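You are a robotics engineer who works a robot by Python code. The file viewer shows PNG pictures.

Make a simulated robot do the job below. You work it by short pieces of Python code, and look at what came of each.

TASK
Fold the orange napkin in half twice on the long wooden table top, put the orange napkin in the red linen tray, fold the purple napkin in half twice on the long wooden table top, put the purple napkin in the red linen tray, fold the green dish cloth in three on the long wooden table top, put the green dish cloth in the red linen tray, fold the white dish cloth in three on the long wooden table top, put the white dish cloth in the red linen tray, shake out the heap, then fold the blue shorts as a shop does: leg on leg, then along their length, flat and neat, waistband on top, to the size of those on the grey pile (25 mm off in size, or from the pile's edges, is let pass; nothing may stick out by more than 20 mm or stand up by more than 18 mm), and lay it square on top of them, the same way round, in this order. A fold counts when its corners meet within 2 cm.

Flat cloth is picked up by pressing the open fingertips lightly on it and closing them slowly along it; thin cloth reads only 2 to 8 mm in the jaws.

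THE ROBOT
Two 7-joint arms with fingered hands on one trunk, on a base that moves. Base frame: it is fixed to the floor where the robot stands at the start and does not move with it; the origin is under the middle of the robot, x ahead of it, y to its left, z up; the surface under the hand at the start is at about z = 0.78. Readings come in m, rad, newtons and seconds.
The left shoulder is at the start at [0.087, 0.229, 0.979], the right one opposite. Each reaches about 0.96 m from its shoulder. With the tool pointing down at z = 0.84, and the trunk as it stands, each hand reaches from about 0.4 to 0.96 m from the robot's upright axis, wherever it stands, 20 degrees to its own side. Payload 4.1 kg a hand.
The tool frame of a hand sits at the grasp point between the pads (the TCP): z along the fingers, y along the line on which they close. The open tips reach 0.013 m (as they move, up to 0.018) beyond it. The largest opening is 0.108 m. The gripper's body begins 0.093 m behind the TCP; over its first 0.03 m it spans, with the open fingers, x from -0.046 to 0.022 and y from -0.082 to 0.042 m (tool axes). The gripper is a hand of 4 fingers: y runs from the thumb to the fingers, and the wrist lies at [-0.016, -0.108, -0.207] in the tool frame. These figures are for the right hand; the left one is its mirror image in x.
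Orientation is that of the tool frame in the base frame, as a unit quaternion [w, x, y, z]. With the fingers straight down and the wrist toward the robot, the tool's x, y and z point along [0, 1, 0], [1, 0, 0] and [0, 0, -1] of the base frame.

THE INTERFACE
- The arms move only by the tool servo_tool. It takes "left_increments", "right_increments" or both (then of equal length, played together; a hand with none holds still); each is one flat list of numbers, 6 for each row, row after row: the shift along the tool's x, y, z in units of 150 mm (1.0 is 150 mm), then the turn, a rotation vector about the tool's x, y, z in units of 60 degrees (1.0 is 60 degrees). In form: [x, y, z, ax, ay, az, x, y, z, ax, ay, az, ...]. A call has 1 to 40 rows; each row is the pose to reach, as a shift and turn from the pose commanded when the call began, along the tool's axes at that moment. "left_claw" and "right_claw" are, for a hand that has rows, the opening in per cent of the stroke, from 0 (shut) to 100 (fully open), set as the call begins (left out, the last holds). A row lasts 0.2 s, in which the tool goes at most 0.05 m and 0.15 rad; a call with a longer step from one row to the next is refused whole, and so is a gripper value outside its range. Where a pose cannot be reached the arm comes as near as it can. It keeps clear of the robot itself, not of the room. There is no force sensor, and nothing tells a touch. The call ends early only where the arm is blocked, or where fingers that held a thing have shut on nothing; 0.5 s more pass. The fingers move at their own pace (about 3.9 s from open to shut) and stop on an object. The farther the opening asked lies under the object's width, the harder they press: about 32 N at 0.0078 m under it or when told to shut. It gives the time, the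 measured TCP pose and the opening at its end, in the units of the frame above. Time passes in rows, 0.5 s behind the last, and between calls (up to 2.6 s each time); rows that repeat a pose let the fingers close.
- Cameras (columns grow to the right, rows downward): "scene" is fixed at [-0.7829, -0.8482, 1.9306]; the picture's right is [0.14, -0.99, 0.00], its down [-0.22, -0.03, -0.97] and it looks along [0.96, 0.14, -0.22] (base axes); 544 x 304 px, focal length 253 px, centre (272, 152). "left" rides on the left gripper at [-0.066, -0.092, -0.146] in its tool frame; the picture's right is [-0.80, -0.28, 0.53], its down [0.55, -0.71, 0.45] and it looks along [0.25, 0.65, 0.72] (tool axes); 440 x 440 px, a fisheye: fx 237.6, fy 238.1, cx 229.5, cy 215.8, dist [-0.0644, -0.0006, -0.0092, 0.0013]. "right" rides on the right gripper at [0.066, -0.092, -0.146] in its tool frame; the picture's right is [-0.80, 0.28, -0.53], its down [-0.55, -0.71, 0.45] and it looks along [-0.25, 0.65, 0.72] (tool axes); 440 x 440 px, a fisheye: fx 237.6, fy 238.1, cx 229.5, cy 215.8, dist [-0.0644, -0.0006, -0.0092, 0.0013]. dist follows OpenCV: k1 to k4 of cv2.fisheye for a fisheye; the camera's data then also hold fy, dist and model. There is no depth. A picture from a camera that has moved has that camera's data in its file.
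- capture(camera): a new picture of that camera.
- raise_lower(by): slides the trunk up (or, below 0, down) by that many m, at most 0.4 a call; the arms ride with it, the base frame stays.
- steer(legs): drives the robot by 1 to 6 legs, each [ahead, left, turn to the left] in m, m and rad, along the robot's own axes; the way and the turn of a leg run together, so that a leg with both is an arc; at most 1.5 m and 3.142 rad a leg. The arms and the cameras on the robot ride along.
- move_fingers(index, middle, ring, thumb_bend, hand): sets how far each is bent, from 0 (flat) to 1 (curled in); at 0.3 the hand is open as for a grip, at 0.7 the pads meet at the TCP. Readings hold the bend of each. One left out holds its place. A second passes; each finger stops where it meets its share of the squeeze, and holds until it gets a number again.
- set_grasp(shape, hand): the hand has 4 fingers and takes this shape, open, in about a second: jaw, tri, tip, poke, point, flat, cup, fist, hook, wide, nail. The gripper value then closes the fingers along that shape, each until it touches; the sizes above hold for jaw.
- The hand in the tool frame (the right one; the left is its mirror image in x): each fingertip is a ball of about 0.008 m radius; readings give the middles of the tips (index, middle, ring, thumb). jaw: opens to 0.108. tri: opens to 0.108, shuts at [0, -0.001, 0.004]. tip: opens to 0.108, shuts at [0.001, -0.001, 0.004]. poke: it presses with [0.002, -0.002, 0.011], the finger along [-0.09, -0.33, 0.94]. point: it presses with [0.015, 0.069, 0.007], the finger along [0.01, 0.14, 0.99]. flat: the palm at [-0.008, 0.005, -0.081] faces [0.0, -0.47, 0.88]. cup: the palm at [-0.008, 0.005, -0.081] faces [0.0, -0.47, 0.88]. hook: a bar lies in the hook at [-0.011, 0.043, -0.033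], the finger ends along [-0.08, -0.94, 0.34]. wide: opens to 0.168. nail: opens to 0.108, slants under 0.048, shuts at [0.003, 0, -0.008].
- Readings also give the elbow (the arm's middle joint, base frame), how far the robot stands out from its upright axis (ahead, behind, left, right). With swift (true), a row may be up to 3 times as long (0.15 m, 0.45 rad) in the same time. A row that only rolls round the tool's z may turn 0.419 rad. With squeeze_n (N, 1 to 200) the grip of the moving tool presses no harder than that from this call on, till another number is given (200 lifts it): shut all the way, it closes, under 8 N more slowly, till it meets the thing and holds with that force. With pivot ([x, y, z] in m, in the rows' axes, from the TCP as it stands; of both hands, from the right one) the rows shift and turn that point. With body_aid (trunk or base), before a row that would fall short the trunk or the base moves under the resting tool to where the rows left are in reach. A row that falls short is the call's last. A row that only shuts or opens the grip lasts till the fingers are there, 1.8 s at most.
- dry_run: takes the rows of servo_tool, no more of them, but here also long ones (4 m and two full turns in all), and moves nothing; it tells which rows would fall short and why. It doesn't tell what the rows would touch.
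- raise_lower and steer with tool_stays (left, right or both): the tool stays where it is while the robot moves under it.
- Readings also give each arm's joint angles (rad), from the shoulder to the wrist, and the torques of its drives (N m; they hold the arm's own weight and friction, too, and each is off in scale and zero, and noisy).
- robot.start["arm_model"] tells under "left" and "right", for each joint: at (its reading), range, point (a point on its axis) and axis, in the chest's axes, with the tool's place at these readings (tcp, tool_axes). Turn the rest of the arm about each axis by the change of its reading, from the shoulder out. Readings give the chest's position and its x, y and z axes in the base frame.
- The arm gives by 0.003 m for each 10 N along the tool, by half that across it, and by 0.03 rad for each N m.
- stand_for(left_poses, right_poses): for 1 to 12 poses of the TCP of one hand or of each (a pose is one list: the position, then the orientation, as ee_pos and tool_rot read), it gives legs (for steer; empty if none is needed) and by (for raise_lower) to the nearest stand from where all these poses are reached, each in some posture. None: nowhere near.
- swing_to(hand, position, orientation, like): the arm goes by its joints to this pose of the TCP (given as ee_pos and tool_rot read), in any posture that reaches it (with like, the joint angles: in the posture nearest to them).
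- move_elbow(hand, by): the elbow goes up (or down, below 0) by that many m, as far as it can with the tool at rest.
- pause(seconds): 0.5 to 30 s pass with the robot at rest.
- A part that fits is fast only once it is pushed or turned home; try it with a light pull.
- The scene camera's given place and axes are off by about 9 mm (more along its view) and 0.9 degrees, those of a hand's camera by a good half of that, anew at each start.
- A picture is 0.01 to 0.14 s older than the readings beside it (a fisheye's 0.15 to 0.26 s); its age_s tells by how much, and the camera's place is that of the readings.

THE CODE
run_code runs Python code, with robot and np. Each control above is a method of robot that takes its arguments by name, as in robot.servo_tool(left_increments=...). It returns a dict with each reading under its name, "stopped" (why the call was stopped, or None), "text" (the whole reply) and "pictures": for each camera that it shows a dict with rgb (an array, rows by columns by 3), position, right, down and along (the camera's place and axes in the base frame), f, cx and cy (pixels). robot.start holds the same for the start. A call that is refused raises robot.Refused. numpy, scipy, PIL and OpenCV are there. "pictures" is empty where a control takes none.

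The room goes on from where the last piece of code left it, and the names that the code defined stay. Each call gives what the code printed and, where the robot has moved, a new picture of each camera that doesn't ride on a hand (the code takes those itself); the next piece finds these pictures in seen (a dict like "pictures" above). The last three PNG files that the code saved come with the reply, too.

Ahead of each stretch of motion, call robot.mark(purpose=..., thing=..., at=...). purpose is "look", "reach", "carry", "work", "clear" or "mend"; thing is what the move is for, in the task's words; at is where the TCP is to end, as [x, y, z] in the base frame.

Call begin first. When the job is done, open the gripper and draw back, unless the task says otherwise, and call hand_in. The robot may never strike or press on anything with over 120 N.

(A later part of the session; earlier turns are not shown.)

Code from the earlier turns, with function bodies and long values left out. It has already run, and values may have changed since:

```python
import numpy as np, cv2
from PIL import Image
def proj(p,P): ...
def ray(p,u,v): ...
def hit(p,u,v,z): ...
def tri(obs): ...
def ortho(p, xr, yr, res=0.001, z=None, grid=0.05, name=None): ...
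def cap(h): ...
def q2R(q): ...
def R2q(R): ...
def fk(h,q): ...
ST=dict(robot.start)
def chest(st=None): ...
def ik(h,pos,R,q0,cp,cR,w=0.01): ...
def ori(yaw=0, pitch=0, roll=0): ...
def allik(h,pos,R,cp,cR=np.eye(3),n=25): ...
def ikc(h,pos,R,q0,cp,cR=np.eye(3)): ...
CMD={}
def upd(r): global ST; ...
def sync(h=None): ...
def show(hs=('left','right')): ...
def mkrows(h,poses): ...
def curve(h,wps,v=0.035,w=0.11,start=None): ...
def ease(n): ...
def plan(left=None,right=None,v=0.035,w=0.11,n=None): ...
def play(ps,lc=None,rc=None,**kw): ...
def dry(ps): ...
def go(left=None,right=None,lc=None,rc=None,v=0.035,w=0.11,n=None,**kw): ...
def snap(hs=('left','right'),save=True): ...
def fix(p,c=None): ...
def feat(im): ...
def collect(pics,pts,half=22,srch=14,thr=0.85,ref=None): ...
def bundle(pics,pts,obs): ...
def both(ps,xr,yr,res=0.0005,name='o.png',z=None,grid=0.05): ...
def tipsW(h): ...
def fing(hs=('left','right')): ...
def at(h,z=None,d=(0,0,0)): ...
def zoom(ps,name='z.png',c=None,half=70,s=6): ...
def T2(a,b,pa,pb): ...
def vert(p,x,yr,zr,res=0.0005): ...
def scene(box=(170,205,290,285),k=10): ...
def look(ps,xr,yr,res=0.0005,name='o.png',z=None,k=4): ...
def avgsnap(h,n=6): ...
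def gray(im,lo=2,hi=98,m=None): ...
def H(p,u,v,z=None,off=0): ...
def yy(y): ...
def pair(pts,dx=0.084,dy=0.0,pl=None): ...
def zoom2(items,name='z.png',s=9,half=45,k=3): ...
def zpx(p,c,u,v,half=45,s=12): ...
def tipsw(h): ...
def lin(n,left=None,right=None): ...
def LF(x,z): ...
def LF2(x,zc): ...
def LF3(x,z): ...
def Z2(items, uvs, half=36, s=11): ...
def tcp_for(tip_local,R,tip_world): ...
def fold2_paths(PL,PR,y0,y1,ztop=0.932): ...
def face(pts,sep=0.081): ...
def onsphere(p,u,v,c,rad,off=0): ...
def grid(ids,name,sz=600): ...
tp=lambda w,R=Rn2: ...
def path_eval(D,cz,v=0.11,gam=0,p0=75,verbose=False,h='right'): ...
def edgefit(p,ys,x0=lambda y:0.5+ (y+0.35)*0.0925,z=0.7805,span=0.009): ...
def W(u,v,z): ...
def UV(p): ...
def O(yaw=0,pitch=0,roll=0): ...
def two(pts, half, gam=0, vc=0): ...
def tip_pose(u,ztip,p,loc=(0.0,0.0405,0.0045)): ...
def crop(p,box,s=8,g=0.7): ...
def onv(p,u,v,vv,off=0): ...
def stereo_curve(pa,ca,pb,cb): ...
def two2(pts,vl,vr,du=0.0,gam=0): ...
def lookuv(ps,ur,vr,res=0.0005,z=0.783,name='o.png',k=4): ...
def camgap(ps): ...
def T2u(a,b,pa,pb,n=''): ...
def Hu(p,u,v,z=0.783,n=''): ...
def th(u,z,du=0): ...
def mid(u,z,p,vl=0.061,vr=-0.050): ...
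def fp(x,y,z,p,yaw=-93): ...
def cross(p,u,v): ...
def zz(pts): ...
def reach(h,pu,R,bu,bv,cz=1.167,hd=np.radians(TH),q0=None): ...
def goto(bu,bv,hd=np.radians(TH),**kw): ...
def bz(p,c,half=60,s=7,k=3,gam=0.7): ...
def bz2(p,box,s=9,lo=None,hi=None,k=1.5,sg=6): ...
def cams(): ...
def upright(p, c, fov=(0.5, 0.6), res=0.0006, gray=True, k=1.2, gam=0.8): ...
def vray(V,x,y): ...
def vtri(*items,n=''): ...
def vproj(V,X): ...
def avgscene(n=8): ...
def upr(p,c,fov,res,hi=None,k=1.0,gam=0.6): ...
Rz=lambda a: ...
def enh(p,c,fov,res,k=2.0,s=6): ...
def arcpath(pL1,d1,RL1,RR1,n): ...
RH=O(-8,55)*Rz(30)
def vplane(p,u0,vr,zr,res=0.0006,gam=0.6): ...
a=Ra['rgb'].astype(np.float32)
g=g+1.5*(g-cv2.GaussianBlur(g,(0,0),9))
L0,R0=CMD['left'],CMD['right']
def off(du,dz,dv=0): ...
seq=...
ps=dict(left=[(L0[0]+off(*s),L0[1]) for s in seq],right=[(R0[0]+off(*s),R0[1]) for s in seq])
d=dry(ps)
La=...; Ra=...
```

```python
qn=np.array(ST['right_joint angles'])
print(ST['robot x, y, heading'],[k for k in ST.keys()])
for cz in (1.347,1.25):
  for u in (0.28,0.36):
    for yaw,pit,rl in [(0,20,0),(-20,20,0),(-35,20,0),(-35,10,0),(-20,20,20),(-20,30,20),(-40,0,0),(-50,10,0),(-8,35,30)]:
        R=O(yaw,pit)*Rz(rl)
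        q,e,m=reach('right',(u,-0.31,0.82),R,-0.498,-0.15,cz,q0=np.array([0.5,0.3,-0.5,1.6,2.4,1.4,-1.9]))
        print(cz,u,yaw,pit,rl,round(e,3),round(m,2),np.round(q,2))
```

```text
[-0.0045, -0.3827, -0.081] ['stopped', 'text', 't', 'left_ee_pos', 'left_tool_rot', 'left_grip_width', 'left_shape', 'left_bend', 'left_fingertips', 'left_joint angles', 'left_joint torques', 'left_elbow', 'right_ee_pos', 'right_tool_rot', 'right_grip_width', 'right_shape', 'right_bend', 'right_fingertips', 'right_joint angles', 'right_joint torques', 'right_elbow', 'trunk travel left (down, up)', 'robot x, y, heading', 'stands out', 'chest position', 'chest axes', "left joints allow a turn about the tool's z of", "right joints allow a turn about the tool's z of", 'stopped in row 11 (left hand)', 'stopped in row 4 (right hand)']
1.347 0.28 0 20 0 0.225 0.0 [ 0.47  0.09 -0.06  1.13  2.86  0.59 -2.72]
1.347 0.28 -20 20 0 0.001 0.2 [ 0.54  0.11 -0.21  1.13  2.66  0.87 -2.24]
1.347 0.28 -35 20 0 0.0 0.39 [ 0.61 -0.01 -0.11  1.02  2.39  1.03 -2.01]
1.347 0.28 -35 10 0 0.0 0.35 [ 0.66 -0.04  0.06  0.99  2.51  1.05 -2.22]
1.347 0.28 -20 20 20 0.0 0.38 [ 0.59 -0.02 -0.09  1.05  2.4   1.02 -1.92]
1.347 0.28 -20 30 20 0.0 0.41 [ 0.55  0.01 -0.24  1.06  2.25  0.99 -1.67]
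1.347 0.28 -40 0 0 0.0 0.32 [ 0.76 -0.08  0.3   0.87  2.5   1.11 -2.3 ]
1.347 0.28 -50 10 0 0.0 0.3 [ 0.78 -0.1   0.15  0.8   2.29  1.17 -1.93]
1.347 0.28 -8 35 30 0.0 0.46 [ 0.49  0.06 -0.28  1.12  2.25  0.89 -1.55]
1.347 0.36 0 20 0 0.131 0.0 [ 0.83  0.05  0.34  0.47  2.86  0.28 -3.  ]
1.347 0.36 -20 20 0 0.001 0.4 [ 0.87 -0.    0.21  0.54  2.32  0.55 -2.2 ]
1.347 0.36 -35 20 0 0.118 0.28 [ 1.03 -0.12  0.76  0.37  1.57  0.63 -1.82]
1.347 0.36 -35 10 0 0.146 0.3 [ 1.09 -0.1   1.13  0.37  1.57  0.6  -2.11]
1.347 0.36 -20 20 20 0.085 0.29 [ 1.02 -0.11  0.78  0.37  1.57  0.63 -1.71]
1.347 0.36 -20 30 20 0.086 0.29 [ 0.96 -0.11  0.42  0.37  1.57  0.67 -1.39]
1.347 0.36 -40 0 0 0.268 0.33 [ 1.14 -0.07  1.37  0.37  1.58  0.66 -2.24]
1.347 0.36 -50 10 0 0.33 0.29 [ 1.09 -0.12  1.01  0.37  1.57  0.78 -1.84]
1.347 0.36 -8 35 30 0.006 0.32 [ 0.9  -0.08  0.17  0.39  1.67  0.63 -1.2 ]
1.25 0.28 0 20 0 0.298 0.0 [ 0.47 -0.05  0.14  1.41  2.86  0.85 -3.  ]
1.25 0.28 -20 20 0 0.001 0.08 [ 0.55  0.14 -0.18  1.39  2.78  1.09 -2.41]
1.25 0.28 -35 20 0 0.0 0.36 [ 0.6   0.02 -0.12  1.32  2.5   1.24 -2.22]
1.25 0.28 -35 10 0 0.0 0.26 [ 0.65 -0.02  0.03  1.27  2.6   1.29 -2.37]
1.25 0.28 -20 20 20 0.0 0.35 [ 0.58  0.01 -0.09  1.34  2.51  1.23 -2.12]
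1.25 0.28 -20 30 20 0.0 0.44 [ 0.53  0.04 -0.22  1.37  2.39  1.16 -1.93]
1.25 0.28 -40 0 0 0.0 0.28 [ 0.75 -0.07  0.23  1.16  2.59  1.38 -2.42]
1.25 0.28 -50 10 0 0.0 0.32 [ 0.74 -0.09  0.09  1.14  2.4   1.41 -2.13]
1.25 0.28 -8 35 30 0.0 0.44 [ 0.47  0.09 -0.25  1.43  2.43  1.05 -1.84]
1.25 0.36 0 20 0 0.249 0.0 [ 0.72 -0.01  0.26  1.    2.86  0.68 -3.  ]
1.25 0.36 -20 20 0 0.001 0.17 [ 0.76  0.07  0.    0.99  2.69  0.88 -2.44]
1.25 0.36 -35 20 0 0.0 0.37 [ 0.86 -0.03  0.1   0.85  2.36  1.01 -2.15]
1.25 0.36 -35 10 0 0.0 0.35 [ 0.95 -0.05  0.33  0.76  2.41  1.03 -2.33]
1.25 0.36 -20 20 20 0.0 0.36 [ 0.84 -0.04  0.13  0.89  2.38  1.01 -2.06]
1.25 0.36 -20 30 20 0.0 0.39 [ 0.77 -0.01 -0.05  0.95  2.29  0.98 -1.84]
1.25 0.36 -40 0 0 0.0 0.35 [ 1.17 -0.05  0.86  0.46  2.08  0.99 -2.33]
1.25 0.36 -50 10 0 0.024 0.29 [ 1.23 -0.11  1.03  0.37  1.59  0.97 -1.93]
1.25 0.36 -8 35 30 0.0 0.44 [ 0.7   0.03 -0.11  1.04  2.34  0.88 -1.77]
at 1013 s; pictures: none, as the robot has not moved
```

```python
qn=np.array(ST['right_joint angles']); ql=np.array(ST['left_joint angles'])
for u,z in [(0.05,1.22),(0.0,1.2),(-0.03,1.2),(-0.03,1.12)]:
    for yaw,pit,rl in [(-8,55,30),(-20,45,30),(-30,35,25),(-20,55,40)]:
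        q,e,m=reach('right',(u,-0.31,z),O(yaw,pit)*Rz(rl),-0.498,-0.15,1.347,q0=qn)
        print('R',u,z,yaw,pit,rl,round(e,3),round(m,2),np.round(q,2))
    for pit in (45,30):
        q,e,m=reach('left',(u+0.02,0.0,z+0.06),O(0,pit),-0.498,-0.15,1.347,q0=ql); print('L',pit,round(e,3),round(m,2),np.round(q,2))
for cz in (1.2,1.167):
  for u in (0.42,0.46):
    for yaw,pit,rl in [(-20,20,15),(-25,15,10),(0,20,0),(10,20,0)]:
        q,e,m=reach('right',(u,-0.31,0.82),O(yaw,pit)*Rz(rl),-0.498,-0.15,cz,q0=np.array([0.8,0.0,0.0,0.9,2.4,0.9,-2.1]))
        print(cz,u,yaw,pit,rl,round(e,3),round(m,2),np.round(q,2))
    q,e,m=reach('left',(u+0.02,0.0,0.86),O(0,25),-0.498,-0.15,cz,q0=ql); print('L',round(e,3),round(m,2),np.round(q,2))
```

```text
R 0.05 1.22 -8 55 30 0.216 0.0 [ 0.   -0.4  -0.24  2.51  2.24  0.95 -2.59]
R 0.05 1.22 -20 45 30 0.024 0.0 [ 0.24 -0.33 -0.34  2.51  1.96  1.45 -2.59]
R 0.05 1.22 -30 35 25 0.001 0.07 [ 0.47 -0.22 -0.35  2.45  1.87  1.86 -2.67]
R 0.05 1.22 -20 55 40 0.001 0.04 [ 0.29 -0.1  -0.51  2.48  1.83  1.62 -2.21]
L 45 0.001 0.03 [ 0.52  0.11 -0.45  2.49 -0.42 -1.64  0.4 ]
L 30 0.002 0.0 [ 0.78  0.47 -0.56  2.5   0.03 -2.01  0.86]
R 0.0 1.2 -8 55 30 0.463 0.0 [-0.22 -0.4  -0.49  2.51  1.88  0.85 -2.33]
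R 0.0 1.2 -20 45 30 0.263 0.0 [ 0.05 -0.4  -0.53  2.51  1.73  1.36 -2.49]
R 0.0 1.2 -30 35 25 0.102 0.0 [ 0.24 -0.4  -0.46  2.51  1.7   1.65 -2.69]
R 0.0 1.2 -20 55 40 0.11 0.0 [-0.09 -0.4  -0.59  2.51  1.62  1.21 -2.18]
L 45 0.192 0.0 [ 0.32 -0.4  -0.39  2.51 -0.69 -1.44 -0.07]
L 30 0.024 0.0 [ 0.62 -0.4  -0.18  2.51 -0.62 -1.9  -0.17]
R -0.03 1.2 -8 55 30 0.603 0.0 [-0.34 -0.4  -0.65  2.51  1.63  0.85 -2.18]
R -0.03 1.2 -20 45 30 0.403 0.0 [-0.02 -0.4  -0.66  2.51  1.57  1.38 -2.44]
R -0.03 1.2 -30 35 25 0.249 0.0 [ 0.2  -0.4  -0.58  2.51  1.56  1.7  -2.67]
R -0.03 1.2 -20 55 40 0.237 0.0 [-0.17 -0.4  -0.71  2.51  1.47  1.22 -2.11]
L 45 0.355 0.0 [ 0.25 -0.4  -0.53  2.51 -0.85 -1.43 -0.01]
L 30 0.198 0.0 [ 0.64 -0.4  -0.26  2.51 -0.74 -1.98 -0.17]
R -0.03 1.12 -8 55 30 0.25 0.0 [-0.57 -0.4  -0.39  2.51  2.13  0.47 -2.3 ]
R -0.03 1.12 -20 45 30 0.169 0.0 [-0.35 -0.4  -0.6   2.51  1.74  1.06 -2.27]
R -0.03 1.12 -30 35 25 0.084 0.0 [-0.14 -0.4  -0.57  2.51  1.72  1.42 -2.46]
R -0.03 1.12 -20 55 40 0.004 0.0 [-0.17 -0.11 -0.71  2.51  1.64  1.38 -1.93]
L 45 0.159 0.0 [ 0.02  0.08 -0.68  2.51 -0.77 -1.24  0.5 ]
L 30 0.174 0.0 [ 0.2  -0.4  -0.42  2.51 -0.68 -1.61 -0.08]
1.2 0.42 -20 20 15 0.0 0.36 [ 1.12 -0.04  0.54  0.53  2.11  0.79 -2.15]
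1.2 0.42 -25 15 10 0.032 0.33 [ 1.28 -0.06  1.18  0.37  1.58  0.71 -2.2 ]
1.2 0.42 0 20 0 0.212 0.0 [ 0.98  0.06  0.35  0.65  2.86  0.59 -3.  ]
1.2 0.42 10 20 0 0.425 0.0 [ 1.24  0.18  0.35  0.03  2.86  0.28 -3.  ]
L 0.0 0.65 [ 1.04  0.3  -0.93  0.68  0.07 -0.54  1.13]
1.2 0.46 -20 20 15 0.263 0.33 [ 1.26 -0.04  1.14  0.37  1.57  0.56 -2.12]
1.2 0.46 -25 15 10 0.333 0.33 [ 1.29 -0.04  1.25  0.37  1.57  0.59 -2.24]
1.2 0.46 0 20 0 0.171 0.0 [ 1.2   0.17  0.42  0.13  2.86  0.29 -3.  ]
1.2 0.46 10 20 0 0.414 0.0 [ 1.24  0.18  0.35  0.03  2.86  0.21 -3.  ]
L 0.092 0.08 [ 1.31  0.18 -2.48  0.24  1.01 -0.13  1.78]
1.167 0.42 -20 20 15 0.001 0.37 [ 1.08 -0.04  0.41  0.68  2.29  0.9  -2.25]
1.167 0.42 -25 15 10 0.001 0.36 [ 1.2  -0.04  0.64  0.53  2.13  0.89 -2.29]
1.167 0.42 0 20 0 0.244 0.0 [ 0.97  0.05  0.34  0.77  2.86  0.7  -3.  ]
1.167 0.42 10 20 0 0.549 0.0 [ 1.    0.07  0.28  0.68  2.86  0.65 -3.  ]
L 0.0 0.73 [ 1.05  0.33 -0.87  0.79  0.12 -0.63  1.04]
1.167 0.46 -20 20 15 0.179 0.33 [ 1.31 -0.04  1.17  0.37  1.57  0.61 -2.16]
1.167 0.46 -25 15 10 0.256 0.33 [ 1.33 -0.03  1.27  0.37  1.57  0.64 -2.27]
1.167 0.46 0 20 0 0.111 0.0 [ 1.28  0.2   0.43  0.05  2.86  0.3  -3.  ]
1.167 0.46 10 20 0 0.403 0.0 [ 1.29  0.19  0.36  0.03  2.86  0.27 -3.  ]
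L 0.009 0.27 [ 1.33  0.22 -1.94  0.31  0.86 -0.25  1.4 ]
at 1013 s; pictures: none, as the robot has not moved
```

```python
robot.mark(purpose='work',thing='blue shorts',at=[float(x) for x in W(0.40,-0.31,0.82)])
RA=O(-18,45)*Rz(28); RB=O(-22,38)*Rz(24)
ps=plan(left=[(W(0.125,0,1.31),O(0,45)),(W(0.135,0,1.25),O(0,43)),(W(0.21,0,1.17),O(0,38))],right=[(W(0.105,-0.31,1.25),RA),(W(0.115,-0.31,1.19),RA),(W(0.19,-0.31,1.11),RB)],v=0.018)
print(camgap(ps),len(ps['left']),max(np.linalg.norm(a[0]-b[0]) for a,b in zip(ps['left'],ps['right'])))
d=dry(ps)
if 'every row is in reach' in d['text']:
    play(ps)
    La=avgsnap('left',2); Ra=avgsnap('right',2); cams(); show()
```

```text
0.11639844436486625 18 0.31638584039112755
every row is in reach
left fingertips at the last pose, as now bent (base frame): [[0.72, -0.311, 1.169], [0.719, -0.292, 1.169], [0.716, -0.272, 1.17], [0.712, -0.302, 1.164]]
right fingertips at the last pose, as now bent (base frame): [[0.675, -0.605, 1.111], [0.661, -0.619, 1.105], [0.645, -0.627, 1.104], [0.662, -0.602, 1.102]]
left pos [0.7135, -0.298, 1.1705] err [-0.0003  0.0015  0.0005] [ 0.002 -0.002 -0.003] w 0.0 q [ 0.58  0.47 -0.61  2.03 -0.23 -1.28  0.91] el [0.338, -0.039, 1.074]
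right pos [0.6643, -0.6068, 1.1108] err [-0.0007 -0.0005  0.0008] [-0.007 -0.006 -0.002] w 0.0 q [ 0.51  0.14 -0.35  2.03  2.35  1.67 -2.13] el [0.262, -0.669, 1.029]
at 1018 s; pictures: scene, cams.png
```

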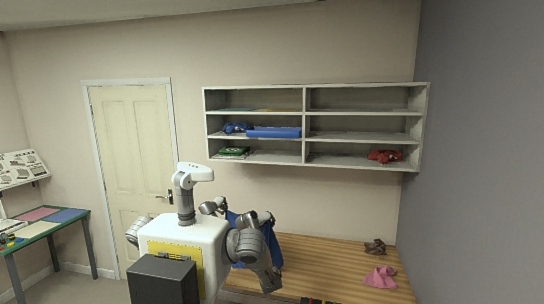

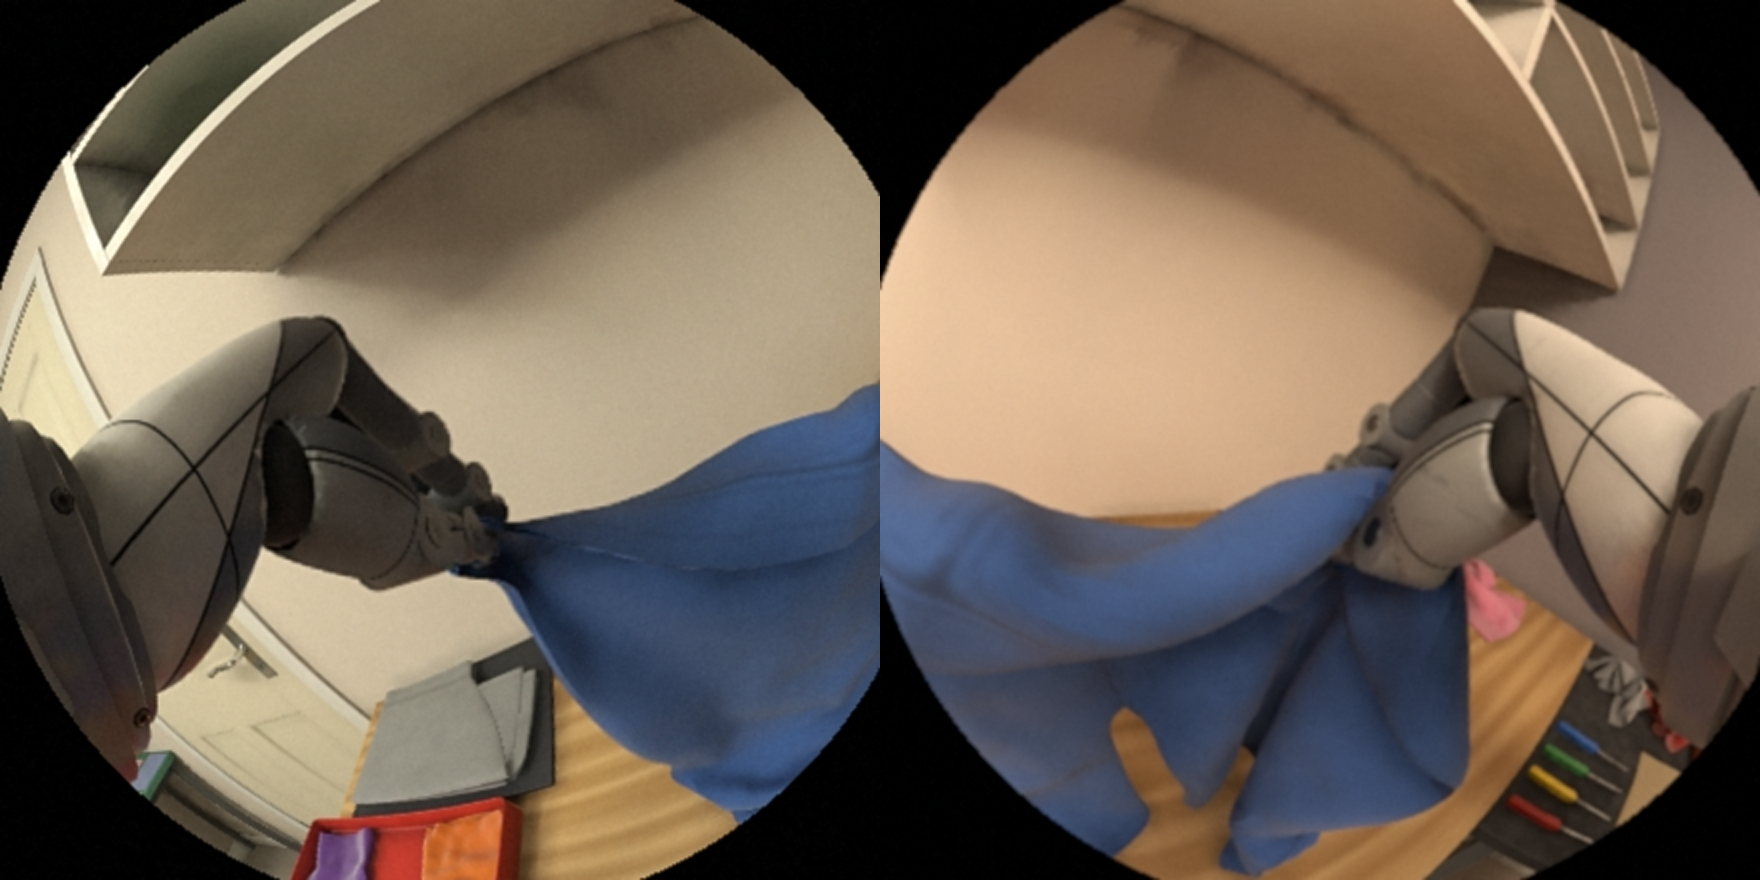

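```python
Ra=avgsnap('right',8); H10=[La,Ra]
def zc(p,box,s=5,hi=None,k=1.5,gam=0.7):
    a=p['rgb'].astype(np.float32)[box[1]:box[3],box[0]:box[2]]; m=a[...,2]>a[...,0]+4
    hi=hi or (np.percentile(a[...,2][m],99.5) if m.sum()>30 else 200)
    g=np.clip(a/hi,0,1.3)**gam; g=cv2.resize(g,None,fx=s,fy=s,interpolation=cv2.INTER_CUBIC); g=g+k*(g-cv2.GaussianBlur(g,(0,0),2*s)); return np.clip(g*215,0,255).astype(np.uint8)
Image.fromarray(zc(Ra,(80,210,330,440),5)).save('z.png')
```

```text
at 1021 s; pictures: z.png
```

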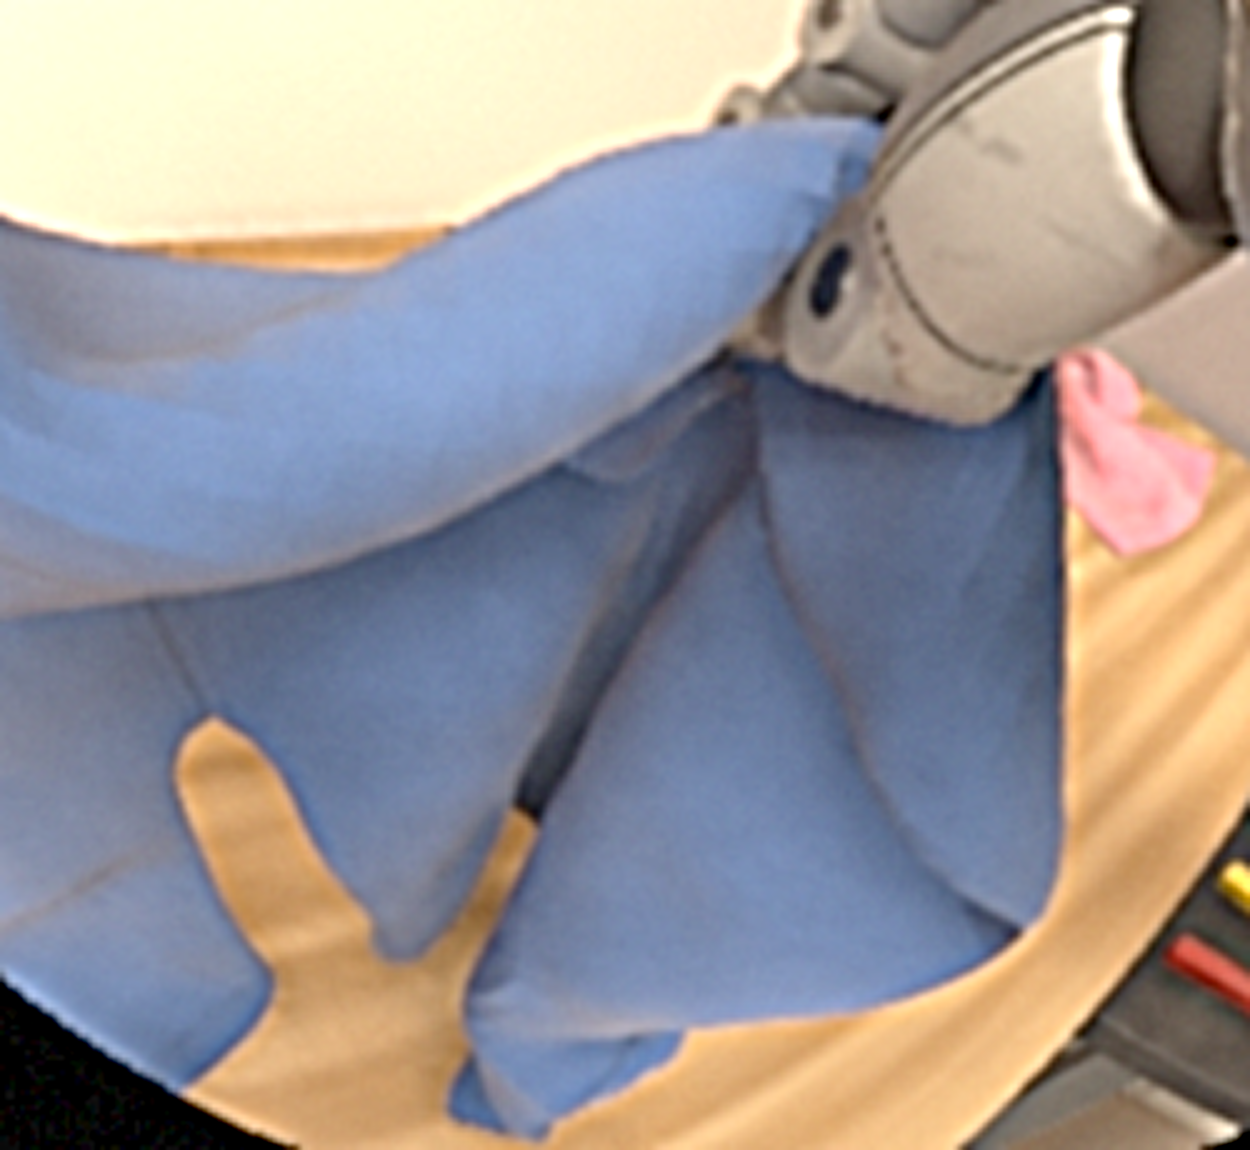

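```python
r=upd(robot.raise_lower(by=-0.18)); sync(); print(r['stopped'],ST['chest position'],[np.round(UV(CMD[h][0]),3) for h in CMD])
RC=O(-24,18)*Rz(14)
ps=plan(left=[(W(0.33,0,0.945),O(0,28)),(W(0.42,-0.003,0.875),O(0,20))],right=[(W(0.30,-0.31,0.885),O(-24,26)*Rz(18)),(W(0.385,-0.312,0.825),RC)],v=0.02)
print(camgap(ps),len(ps['left']),max(np.linalg.norm(a[0]-b[0]) for a,b in zip(ps['left'],ps['right'])))
d=dry(ps)
if 'every row is in reach' in d['text']:
    play(ps)
La=avgsnap('left',2); Ra=avgsnap('right',2); cams(); show()
```

```text
None [-0.0015, -0.3821, 1.1668] [array([0.209, 0.002, 0.991]), array([ 0.189, -0.311,  0.932])]
0.12443611878413921 14 0.3189583694641117
every row is in reach
left fingertips at the last pose, as now bent (base frame): [[0.928, -0.335, 0.87], [0.928, -0.316, 0.871], [0.925, -0.296, 0.873], [0.919, -0.325, 0.868]]
right fingertips at the last pose, as now bent (base frame): [[0.869, -0.623, 0.821], [0.856, -0.638, 0.819], [0.841, -0.647, 0.822], [0.853, -0.62, 0.817]]
left pos [0.9232, -0.3224, 0.8734] err [ 0.0006 -0.0003 -0.0016] [-0.002 -0.002 -0.001] w 0.0 q [ 1.    0.29 -0.64  0.93  0.15 -0.83  0.79] el [0.44, -0.152, 0.994]
right pos [0.8602, -0.6269, 0.8248] err [ 0.0012 -0.0004 -0.0002] [ 0.002 -0.002 -0.004] w 0.0 q [ 0.97  0.1  -0.06  0.93  2.65  1.21 -2.14] el [0.389, -0.636, 0.975]
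at 1029 s; pictures: scene, cams.png
```

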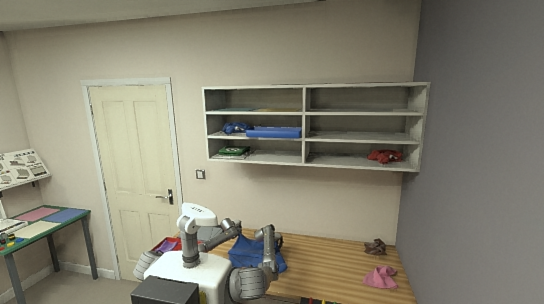

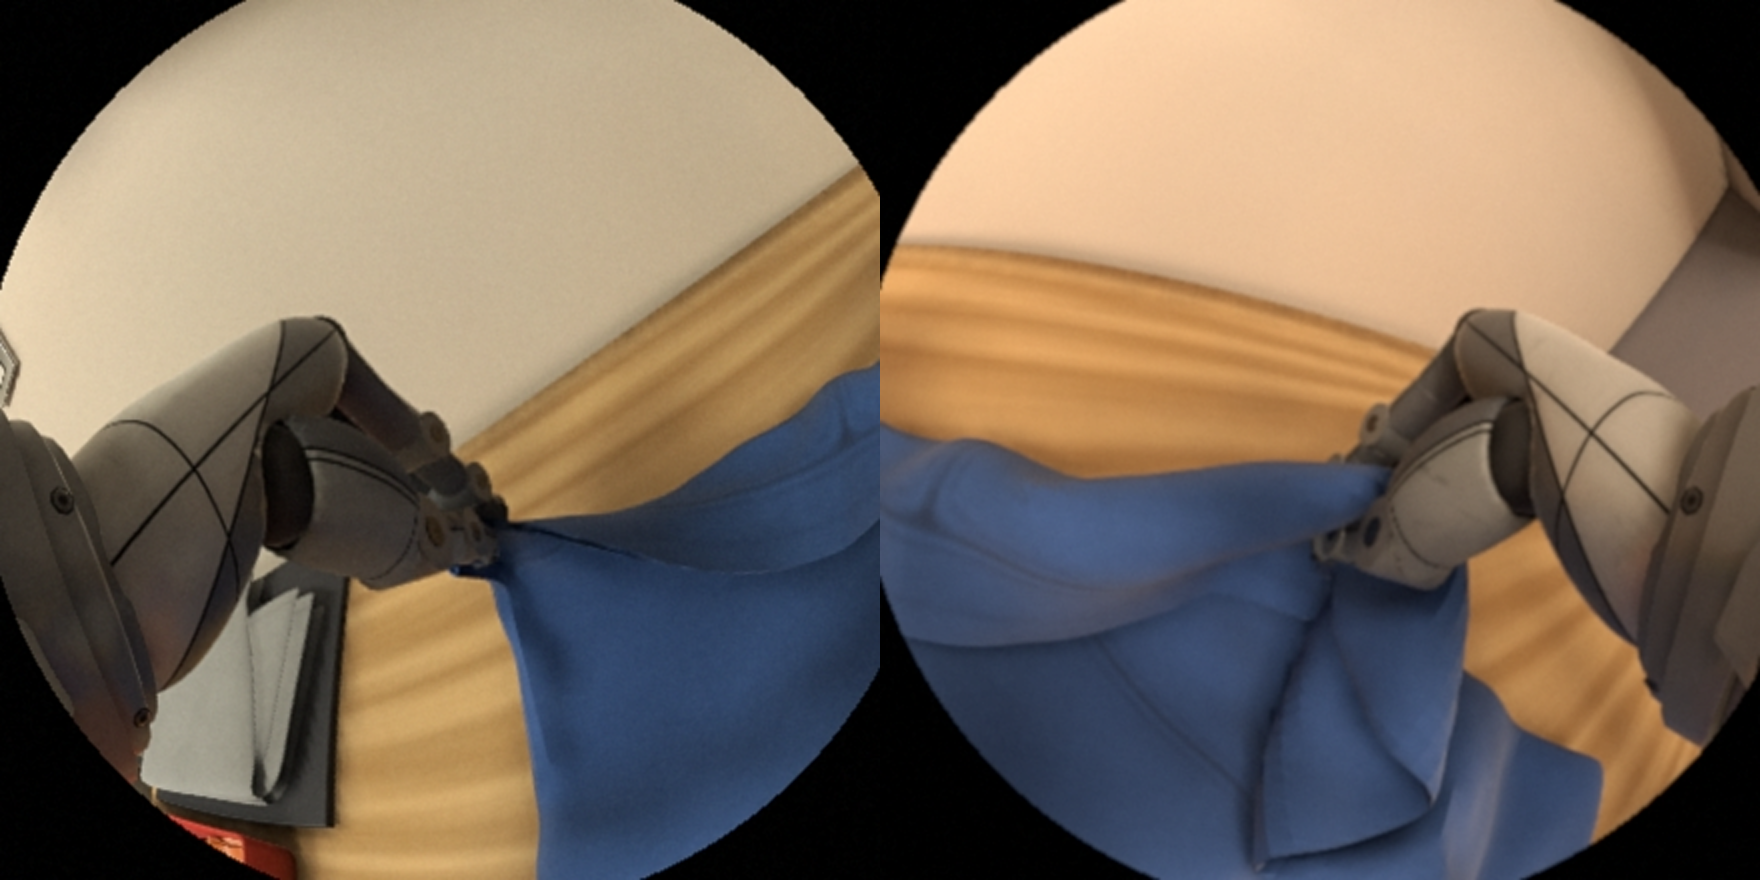

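```python
Ra=avgsnap('right',8); La=avgsnap('left',4); H11=[La,Ra]
Image.fromarray(zc(Ra,(60,200,380,440),5)).save('z.png')
scene((205,215,305,290),10)
```

```text
at 1030 s; pictures: z.png, s.png
```

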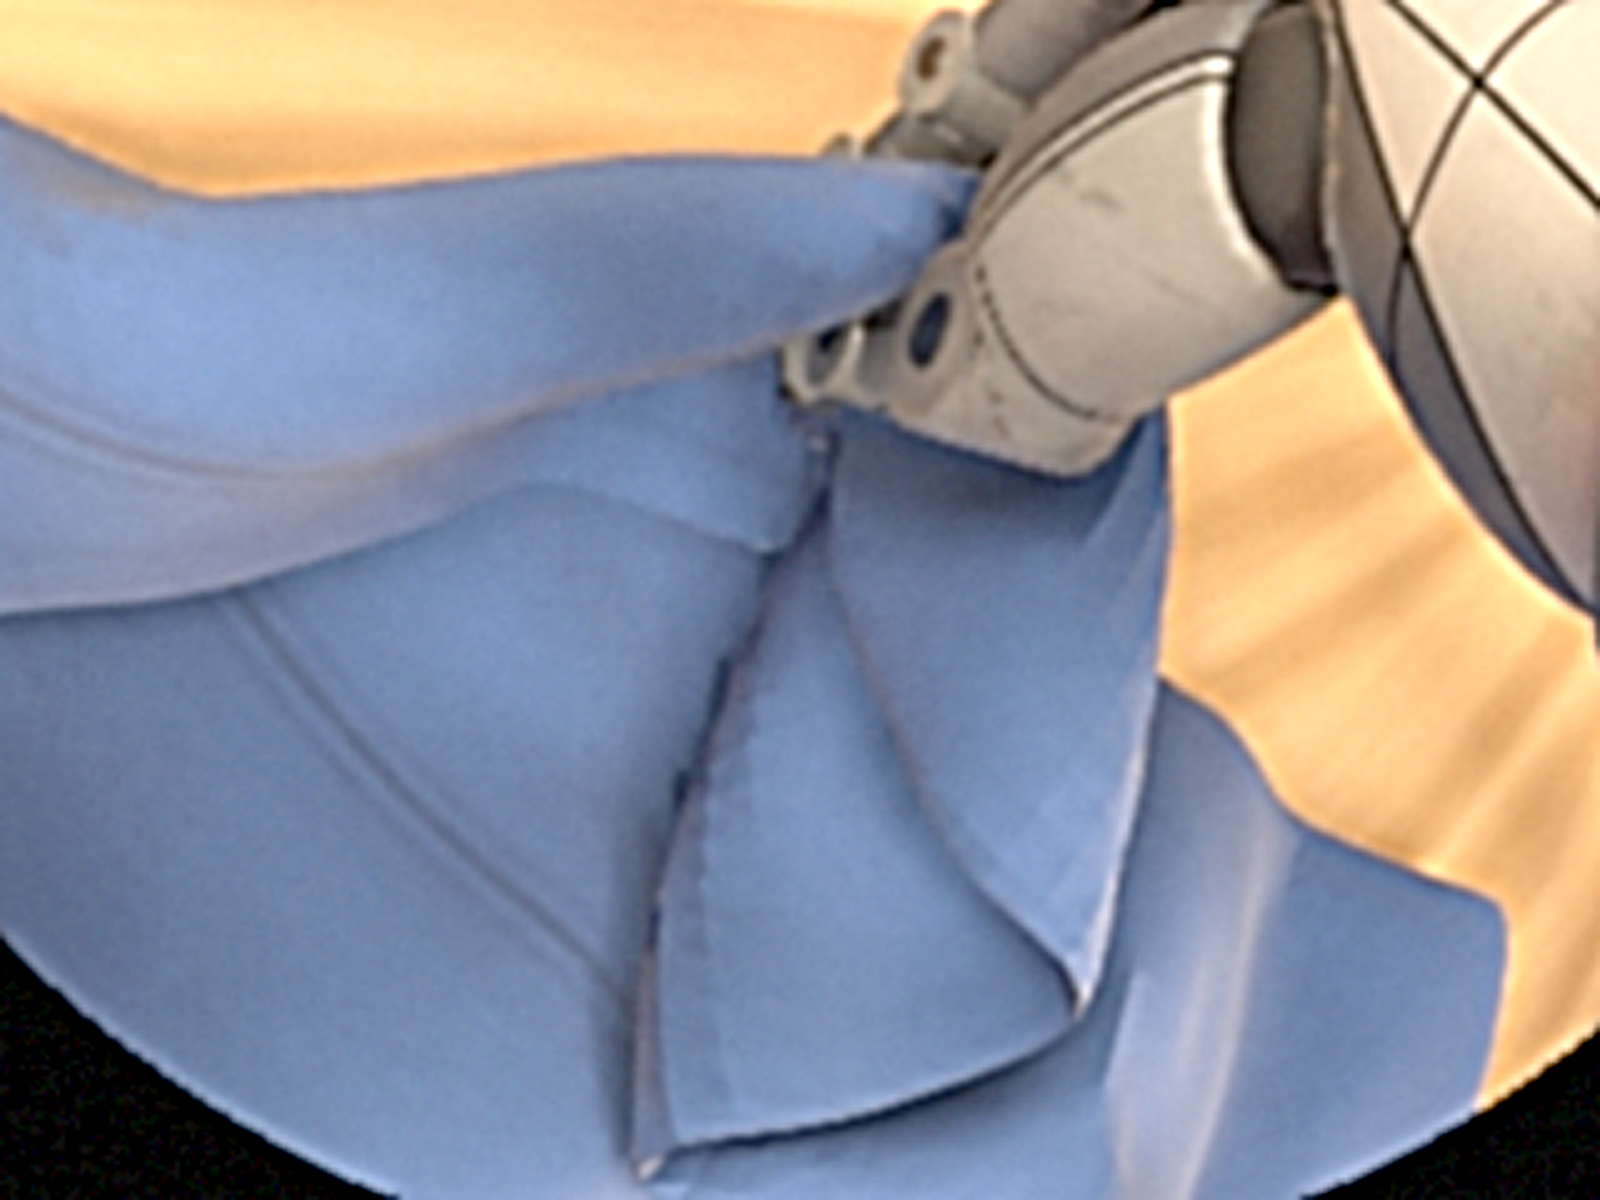

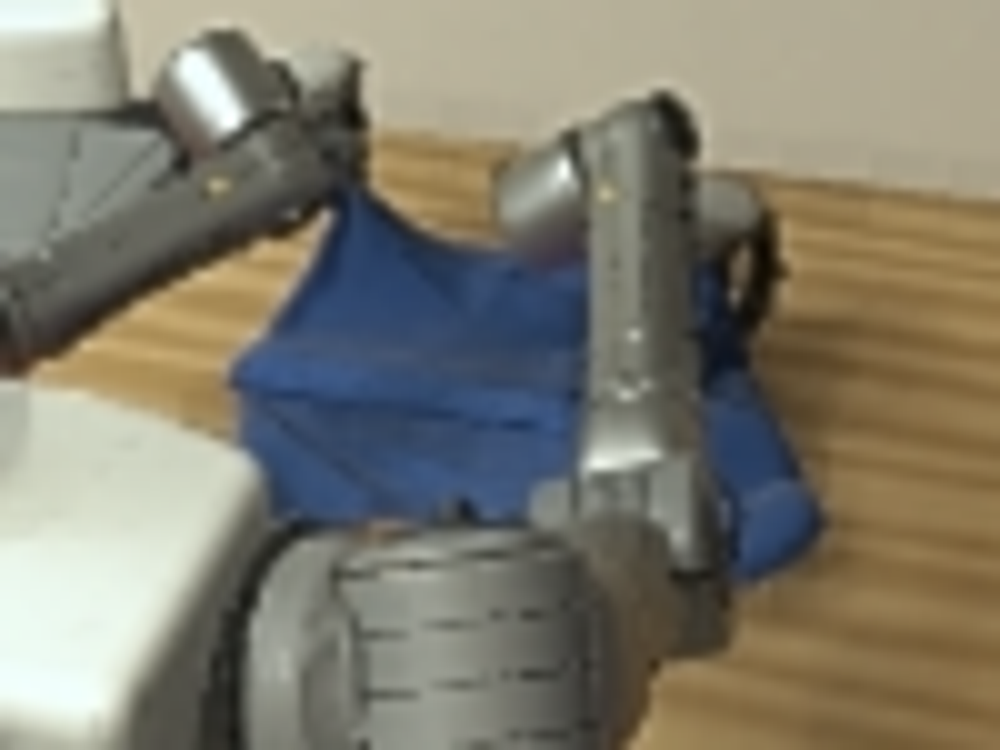

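```python
robot.mark(purpose='clear',thing='blue shorts',at=[float(x) for x in W(0.36,-0.33,0.92)])
p0,R0=CMD['right']
rows=[(p0+off(0.002*i,0.0),R0) for i in range(1,8)]
play({'right':rows},rc=42)
Ra=avgsnap('right',2); A1=Ra
ps=plan(right=[(W(0.395,-0.318,0.87),R0),(W(0.35,-0.33,0.92),O(-20,22)*Rz(10))],v=0.02)
d=dry(ps)
if 'every row is in reach' in d['text']: play(ps)
La=avgsnap('left',2); Ra=avgsnap('right',4); cams(); show()
Image.fromarray(np.hstack([zc(A1,(60,180,380,440),3),zc(Ra,(60,180,380,440),3)])).save('z.png')
```

```text
every row is in reach
right fingertips at the last pose, as now bent (base frame): [[0.852, -0.653, 0.928], [0.841, -0.667, 0.926], [0.831, -0.682, 0.928], [0.799, -0.627, 0.905]]
left pos [0.9232, -0.3227, 0.8734] err [ 0.0006 -0.0006 -0.0016] [-0.002 -0.002 -0.001] w 0.0 q [ 1.    0.29 -0.64  0.93  0.15 -0.83  0.79] el [0.44, -0.152, 0.994]
right pos [0.8236, -0.642, 0.9195] err [ 0.0011 -0.0009 -0.0005] [ 0.005 -0.001 -0.003] w 0.0466 q [ 0.86  0.21 -0.1   1.38  2.82  1.38 -2.38] el [0.366, -0.684, 0.949]
at 1036 s; pictures: scene, cams.png, z.png
```

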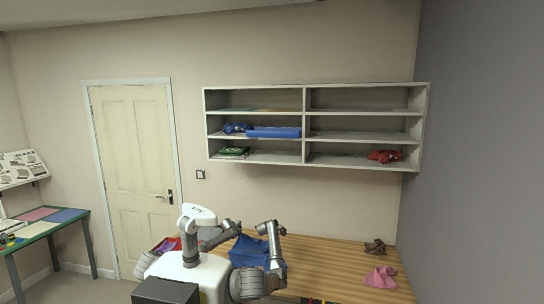

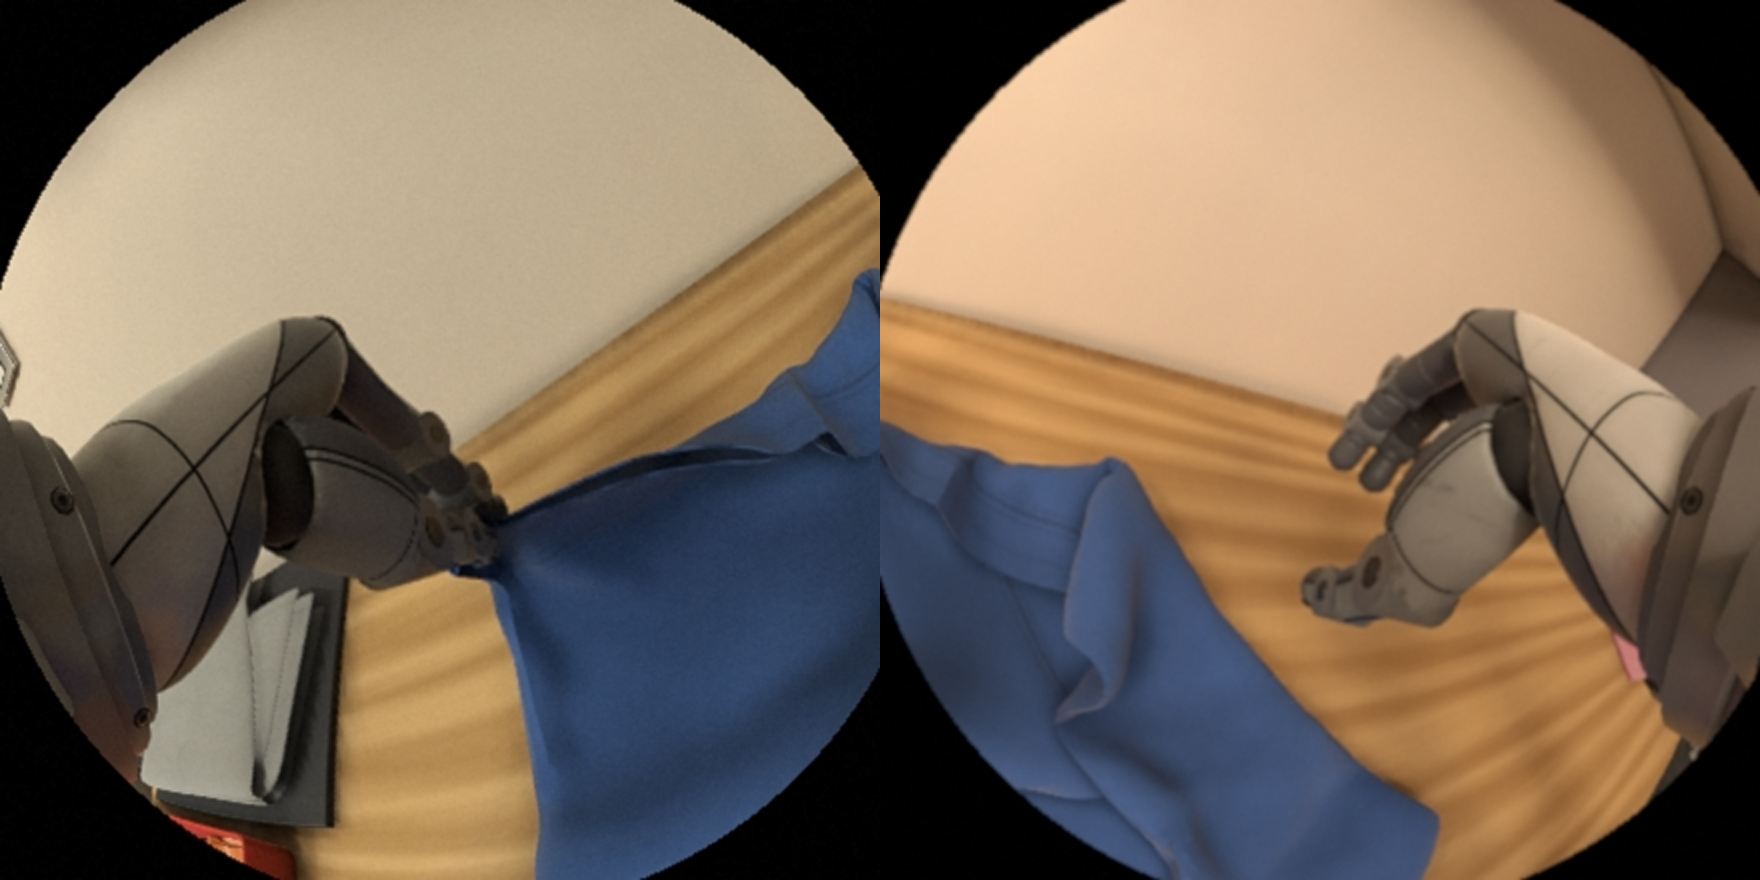

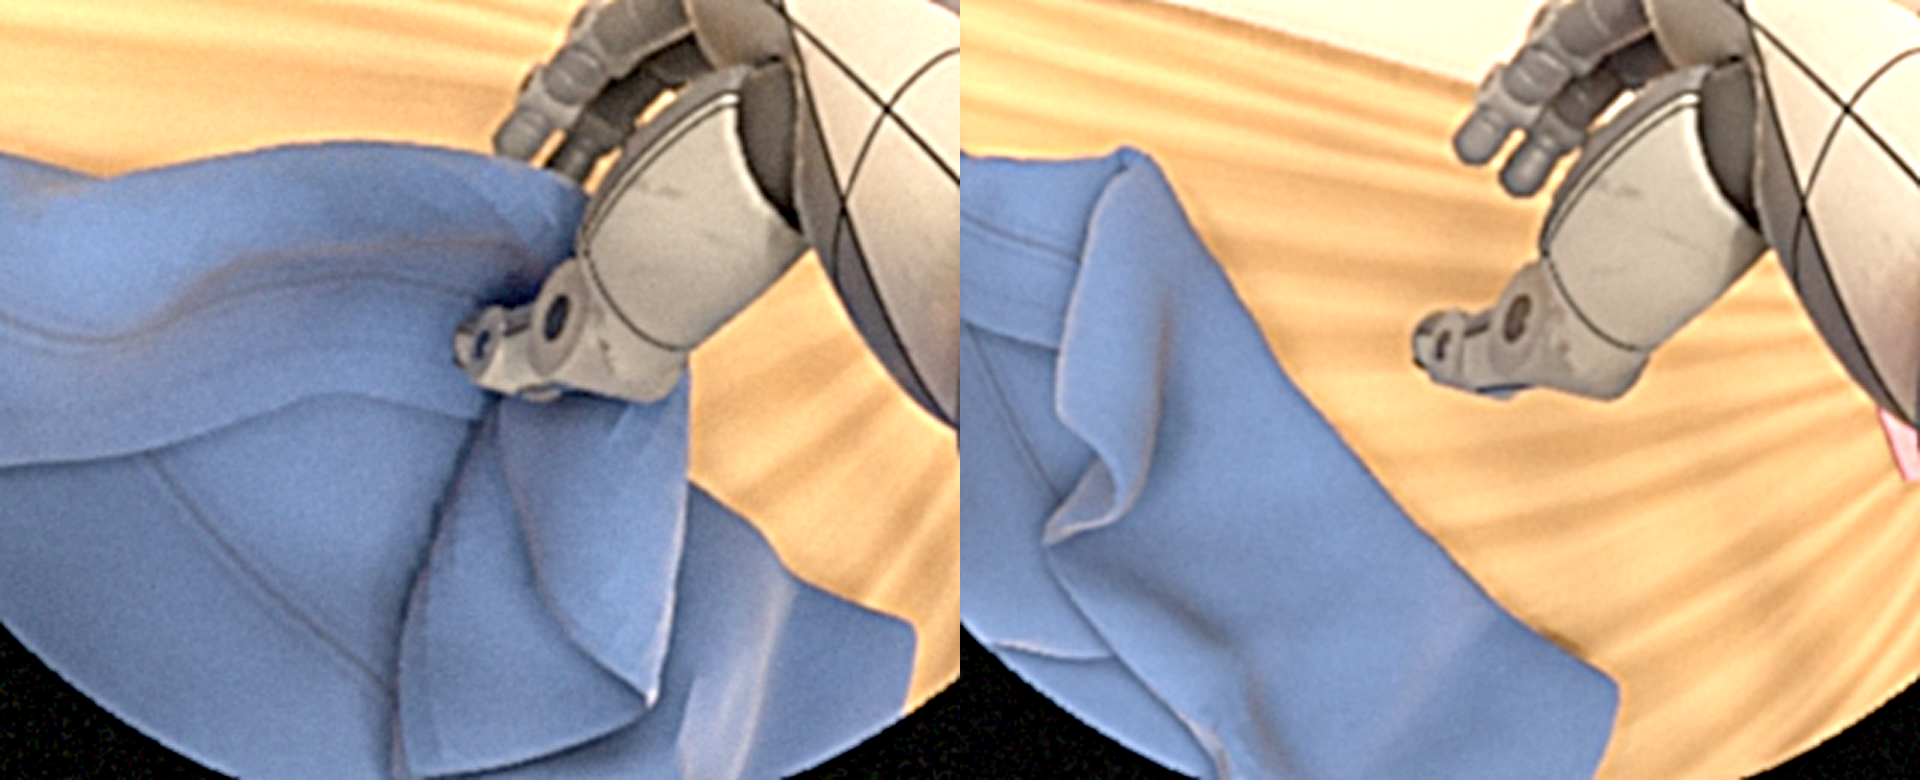

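```python
La=avgsnap('left',6); Ra=avgsnap('right',8); H12=[La,Ra]
def topv(p,ur,vr,z=0.795,res=0.0005,gam=0.7,k=1.2,grid=True,hi=None):
    us=np.arange(ur[1],ur[0],-res); vs=np.arange(vr[1],vr[0],-res); Vv,Uu=np.meshgrid(vs,us)
    o=W(0,0,z); P=o+Uu[...,None]*(W(1,0,z)-o)+Vv[...,None]*(W(0,1,z)-o)
    uv=proj(fix(p),P).astype(np.float32); a=cv2.remap(np.ascontiguousarray(p['rgb']),uv[...,0],uv[...,1],cv2.INTER_CUBIC).astype(np.float32)
    m=(a[...,2]>a[...,0]+4); hi=hi or (np.percentile(a[...,2][m],99.5) if m.sum()>50 else 200); g=np.clip(a/hi,0,1.3)**gam; g=g+k*(g-cv2.GaussianBlur(g,(0,0),0.004/res))
    im=np.clip(g*205,0,255).astype(np.uint8).copy()
    if grid:
        for u in np.arange(np.ceil(ur[0]*20)/20,ur[1],0.05):
            y=int(round((ur[1]-u)/res)); cv2.putText(im,'%.2f'%u,(2,y+4),0,0.45,(200,0,0),1)
            for v in np.arange(np.ceil(vr[0]*20)/20,vr[1],0.05): cv2.drawMarker(im,(int(round((vr[1]-v)/res)),y),(255,0,0),0,7,1)
        for v in np.arange(np.ceil(vr[0]*20)/20,vr[1],0.05): cv2.putText(im,'%.2f'%v,(int(round((vr[1]-v)/res))-18,14),0,0.45,(200,0,0),1)
    return im
Image.fromarray(np.hstack([topv(La,(0.1,0.5),(-0.35,0.05),0.81),topv(Ra,(0.1,0.5),(-0.45,-0.05),0.81)])).save('u.png')
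Image.fromarray(np.hstack([zc(La,(240,110,440,310),4.5),zc(Ra,(0,200,200,400),4.5)])).save('z.png')
scene((205,215,305,290),10)
```

```text
at 1036 s; pictures: u.png, z.png, s.png
```

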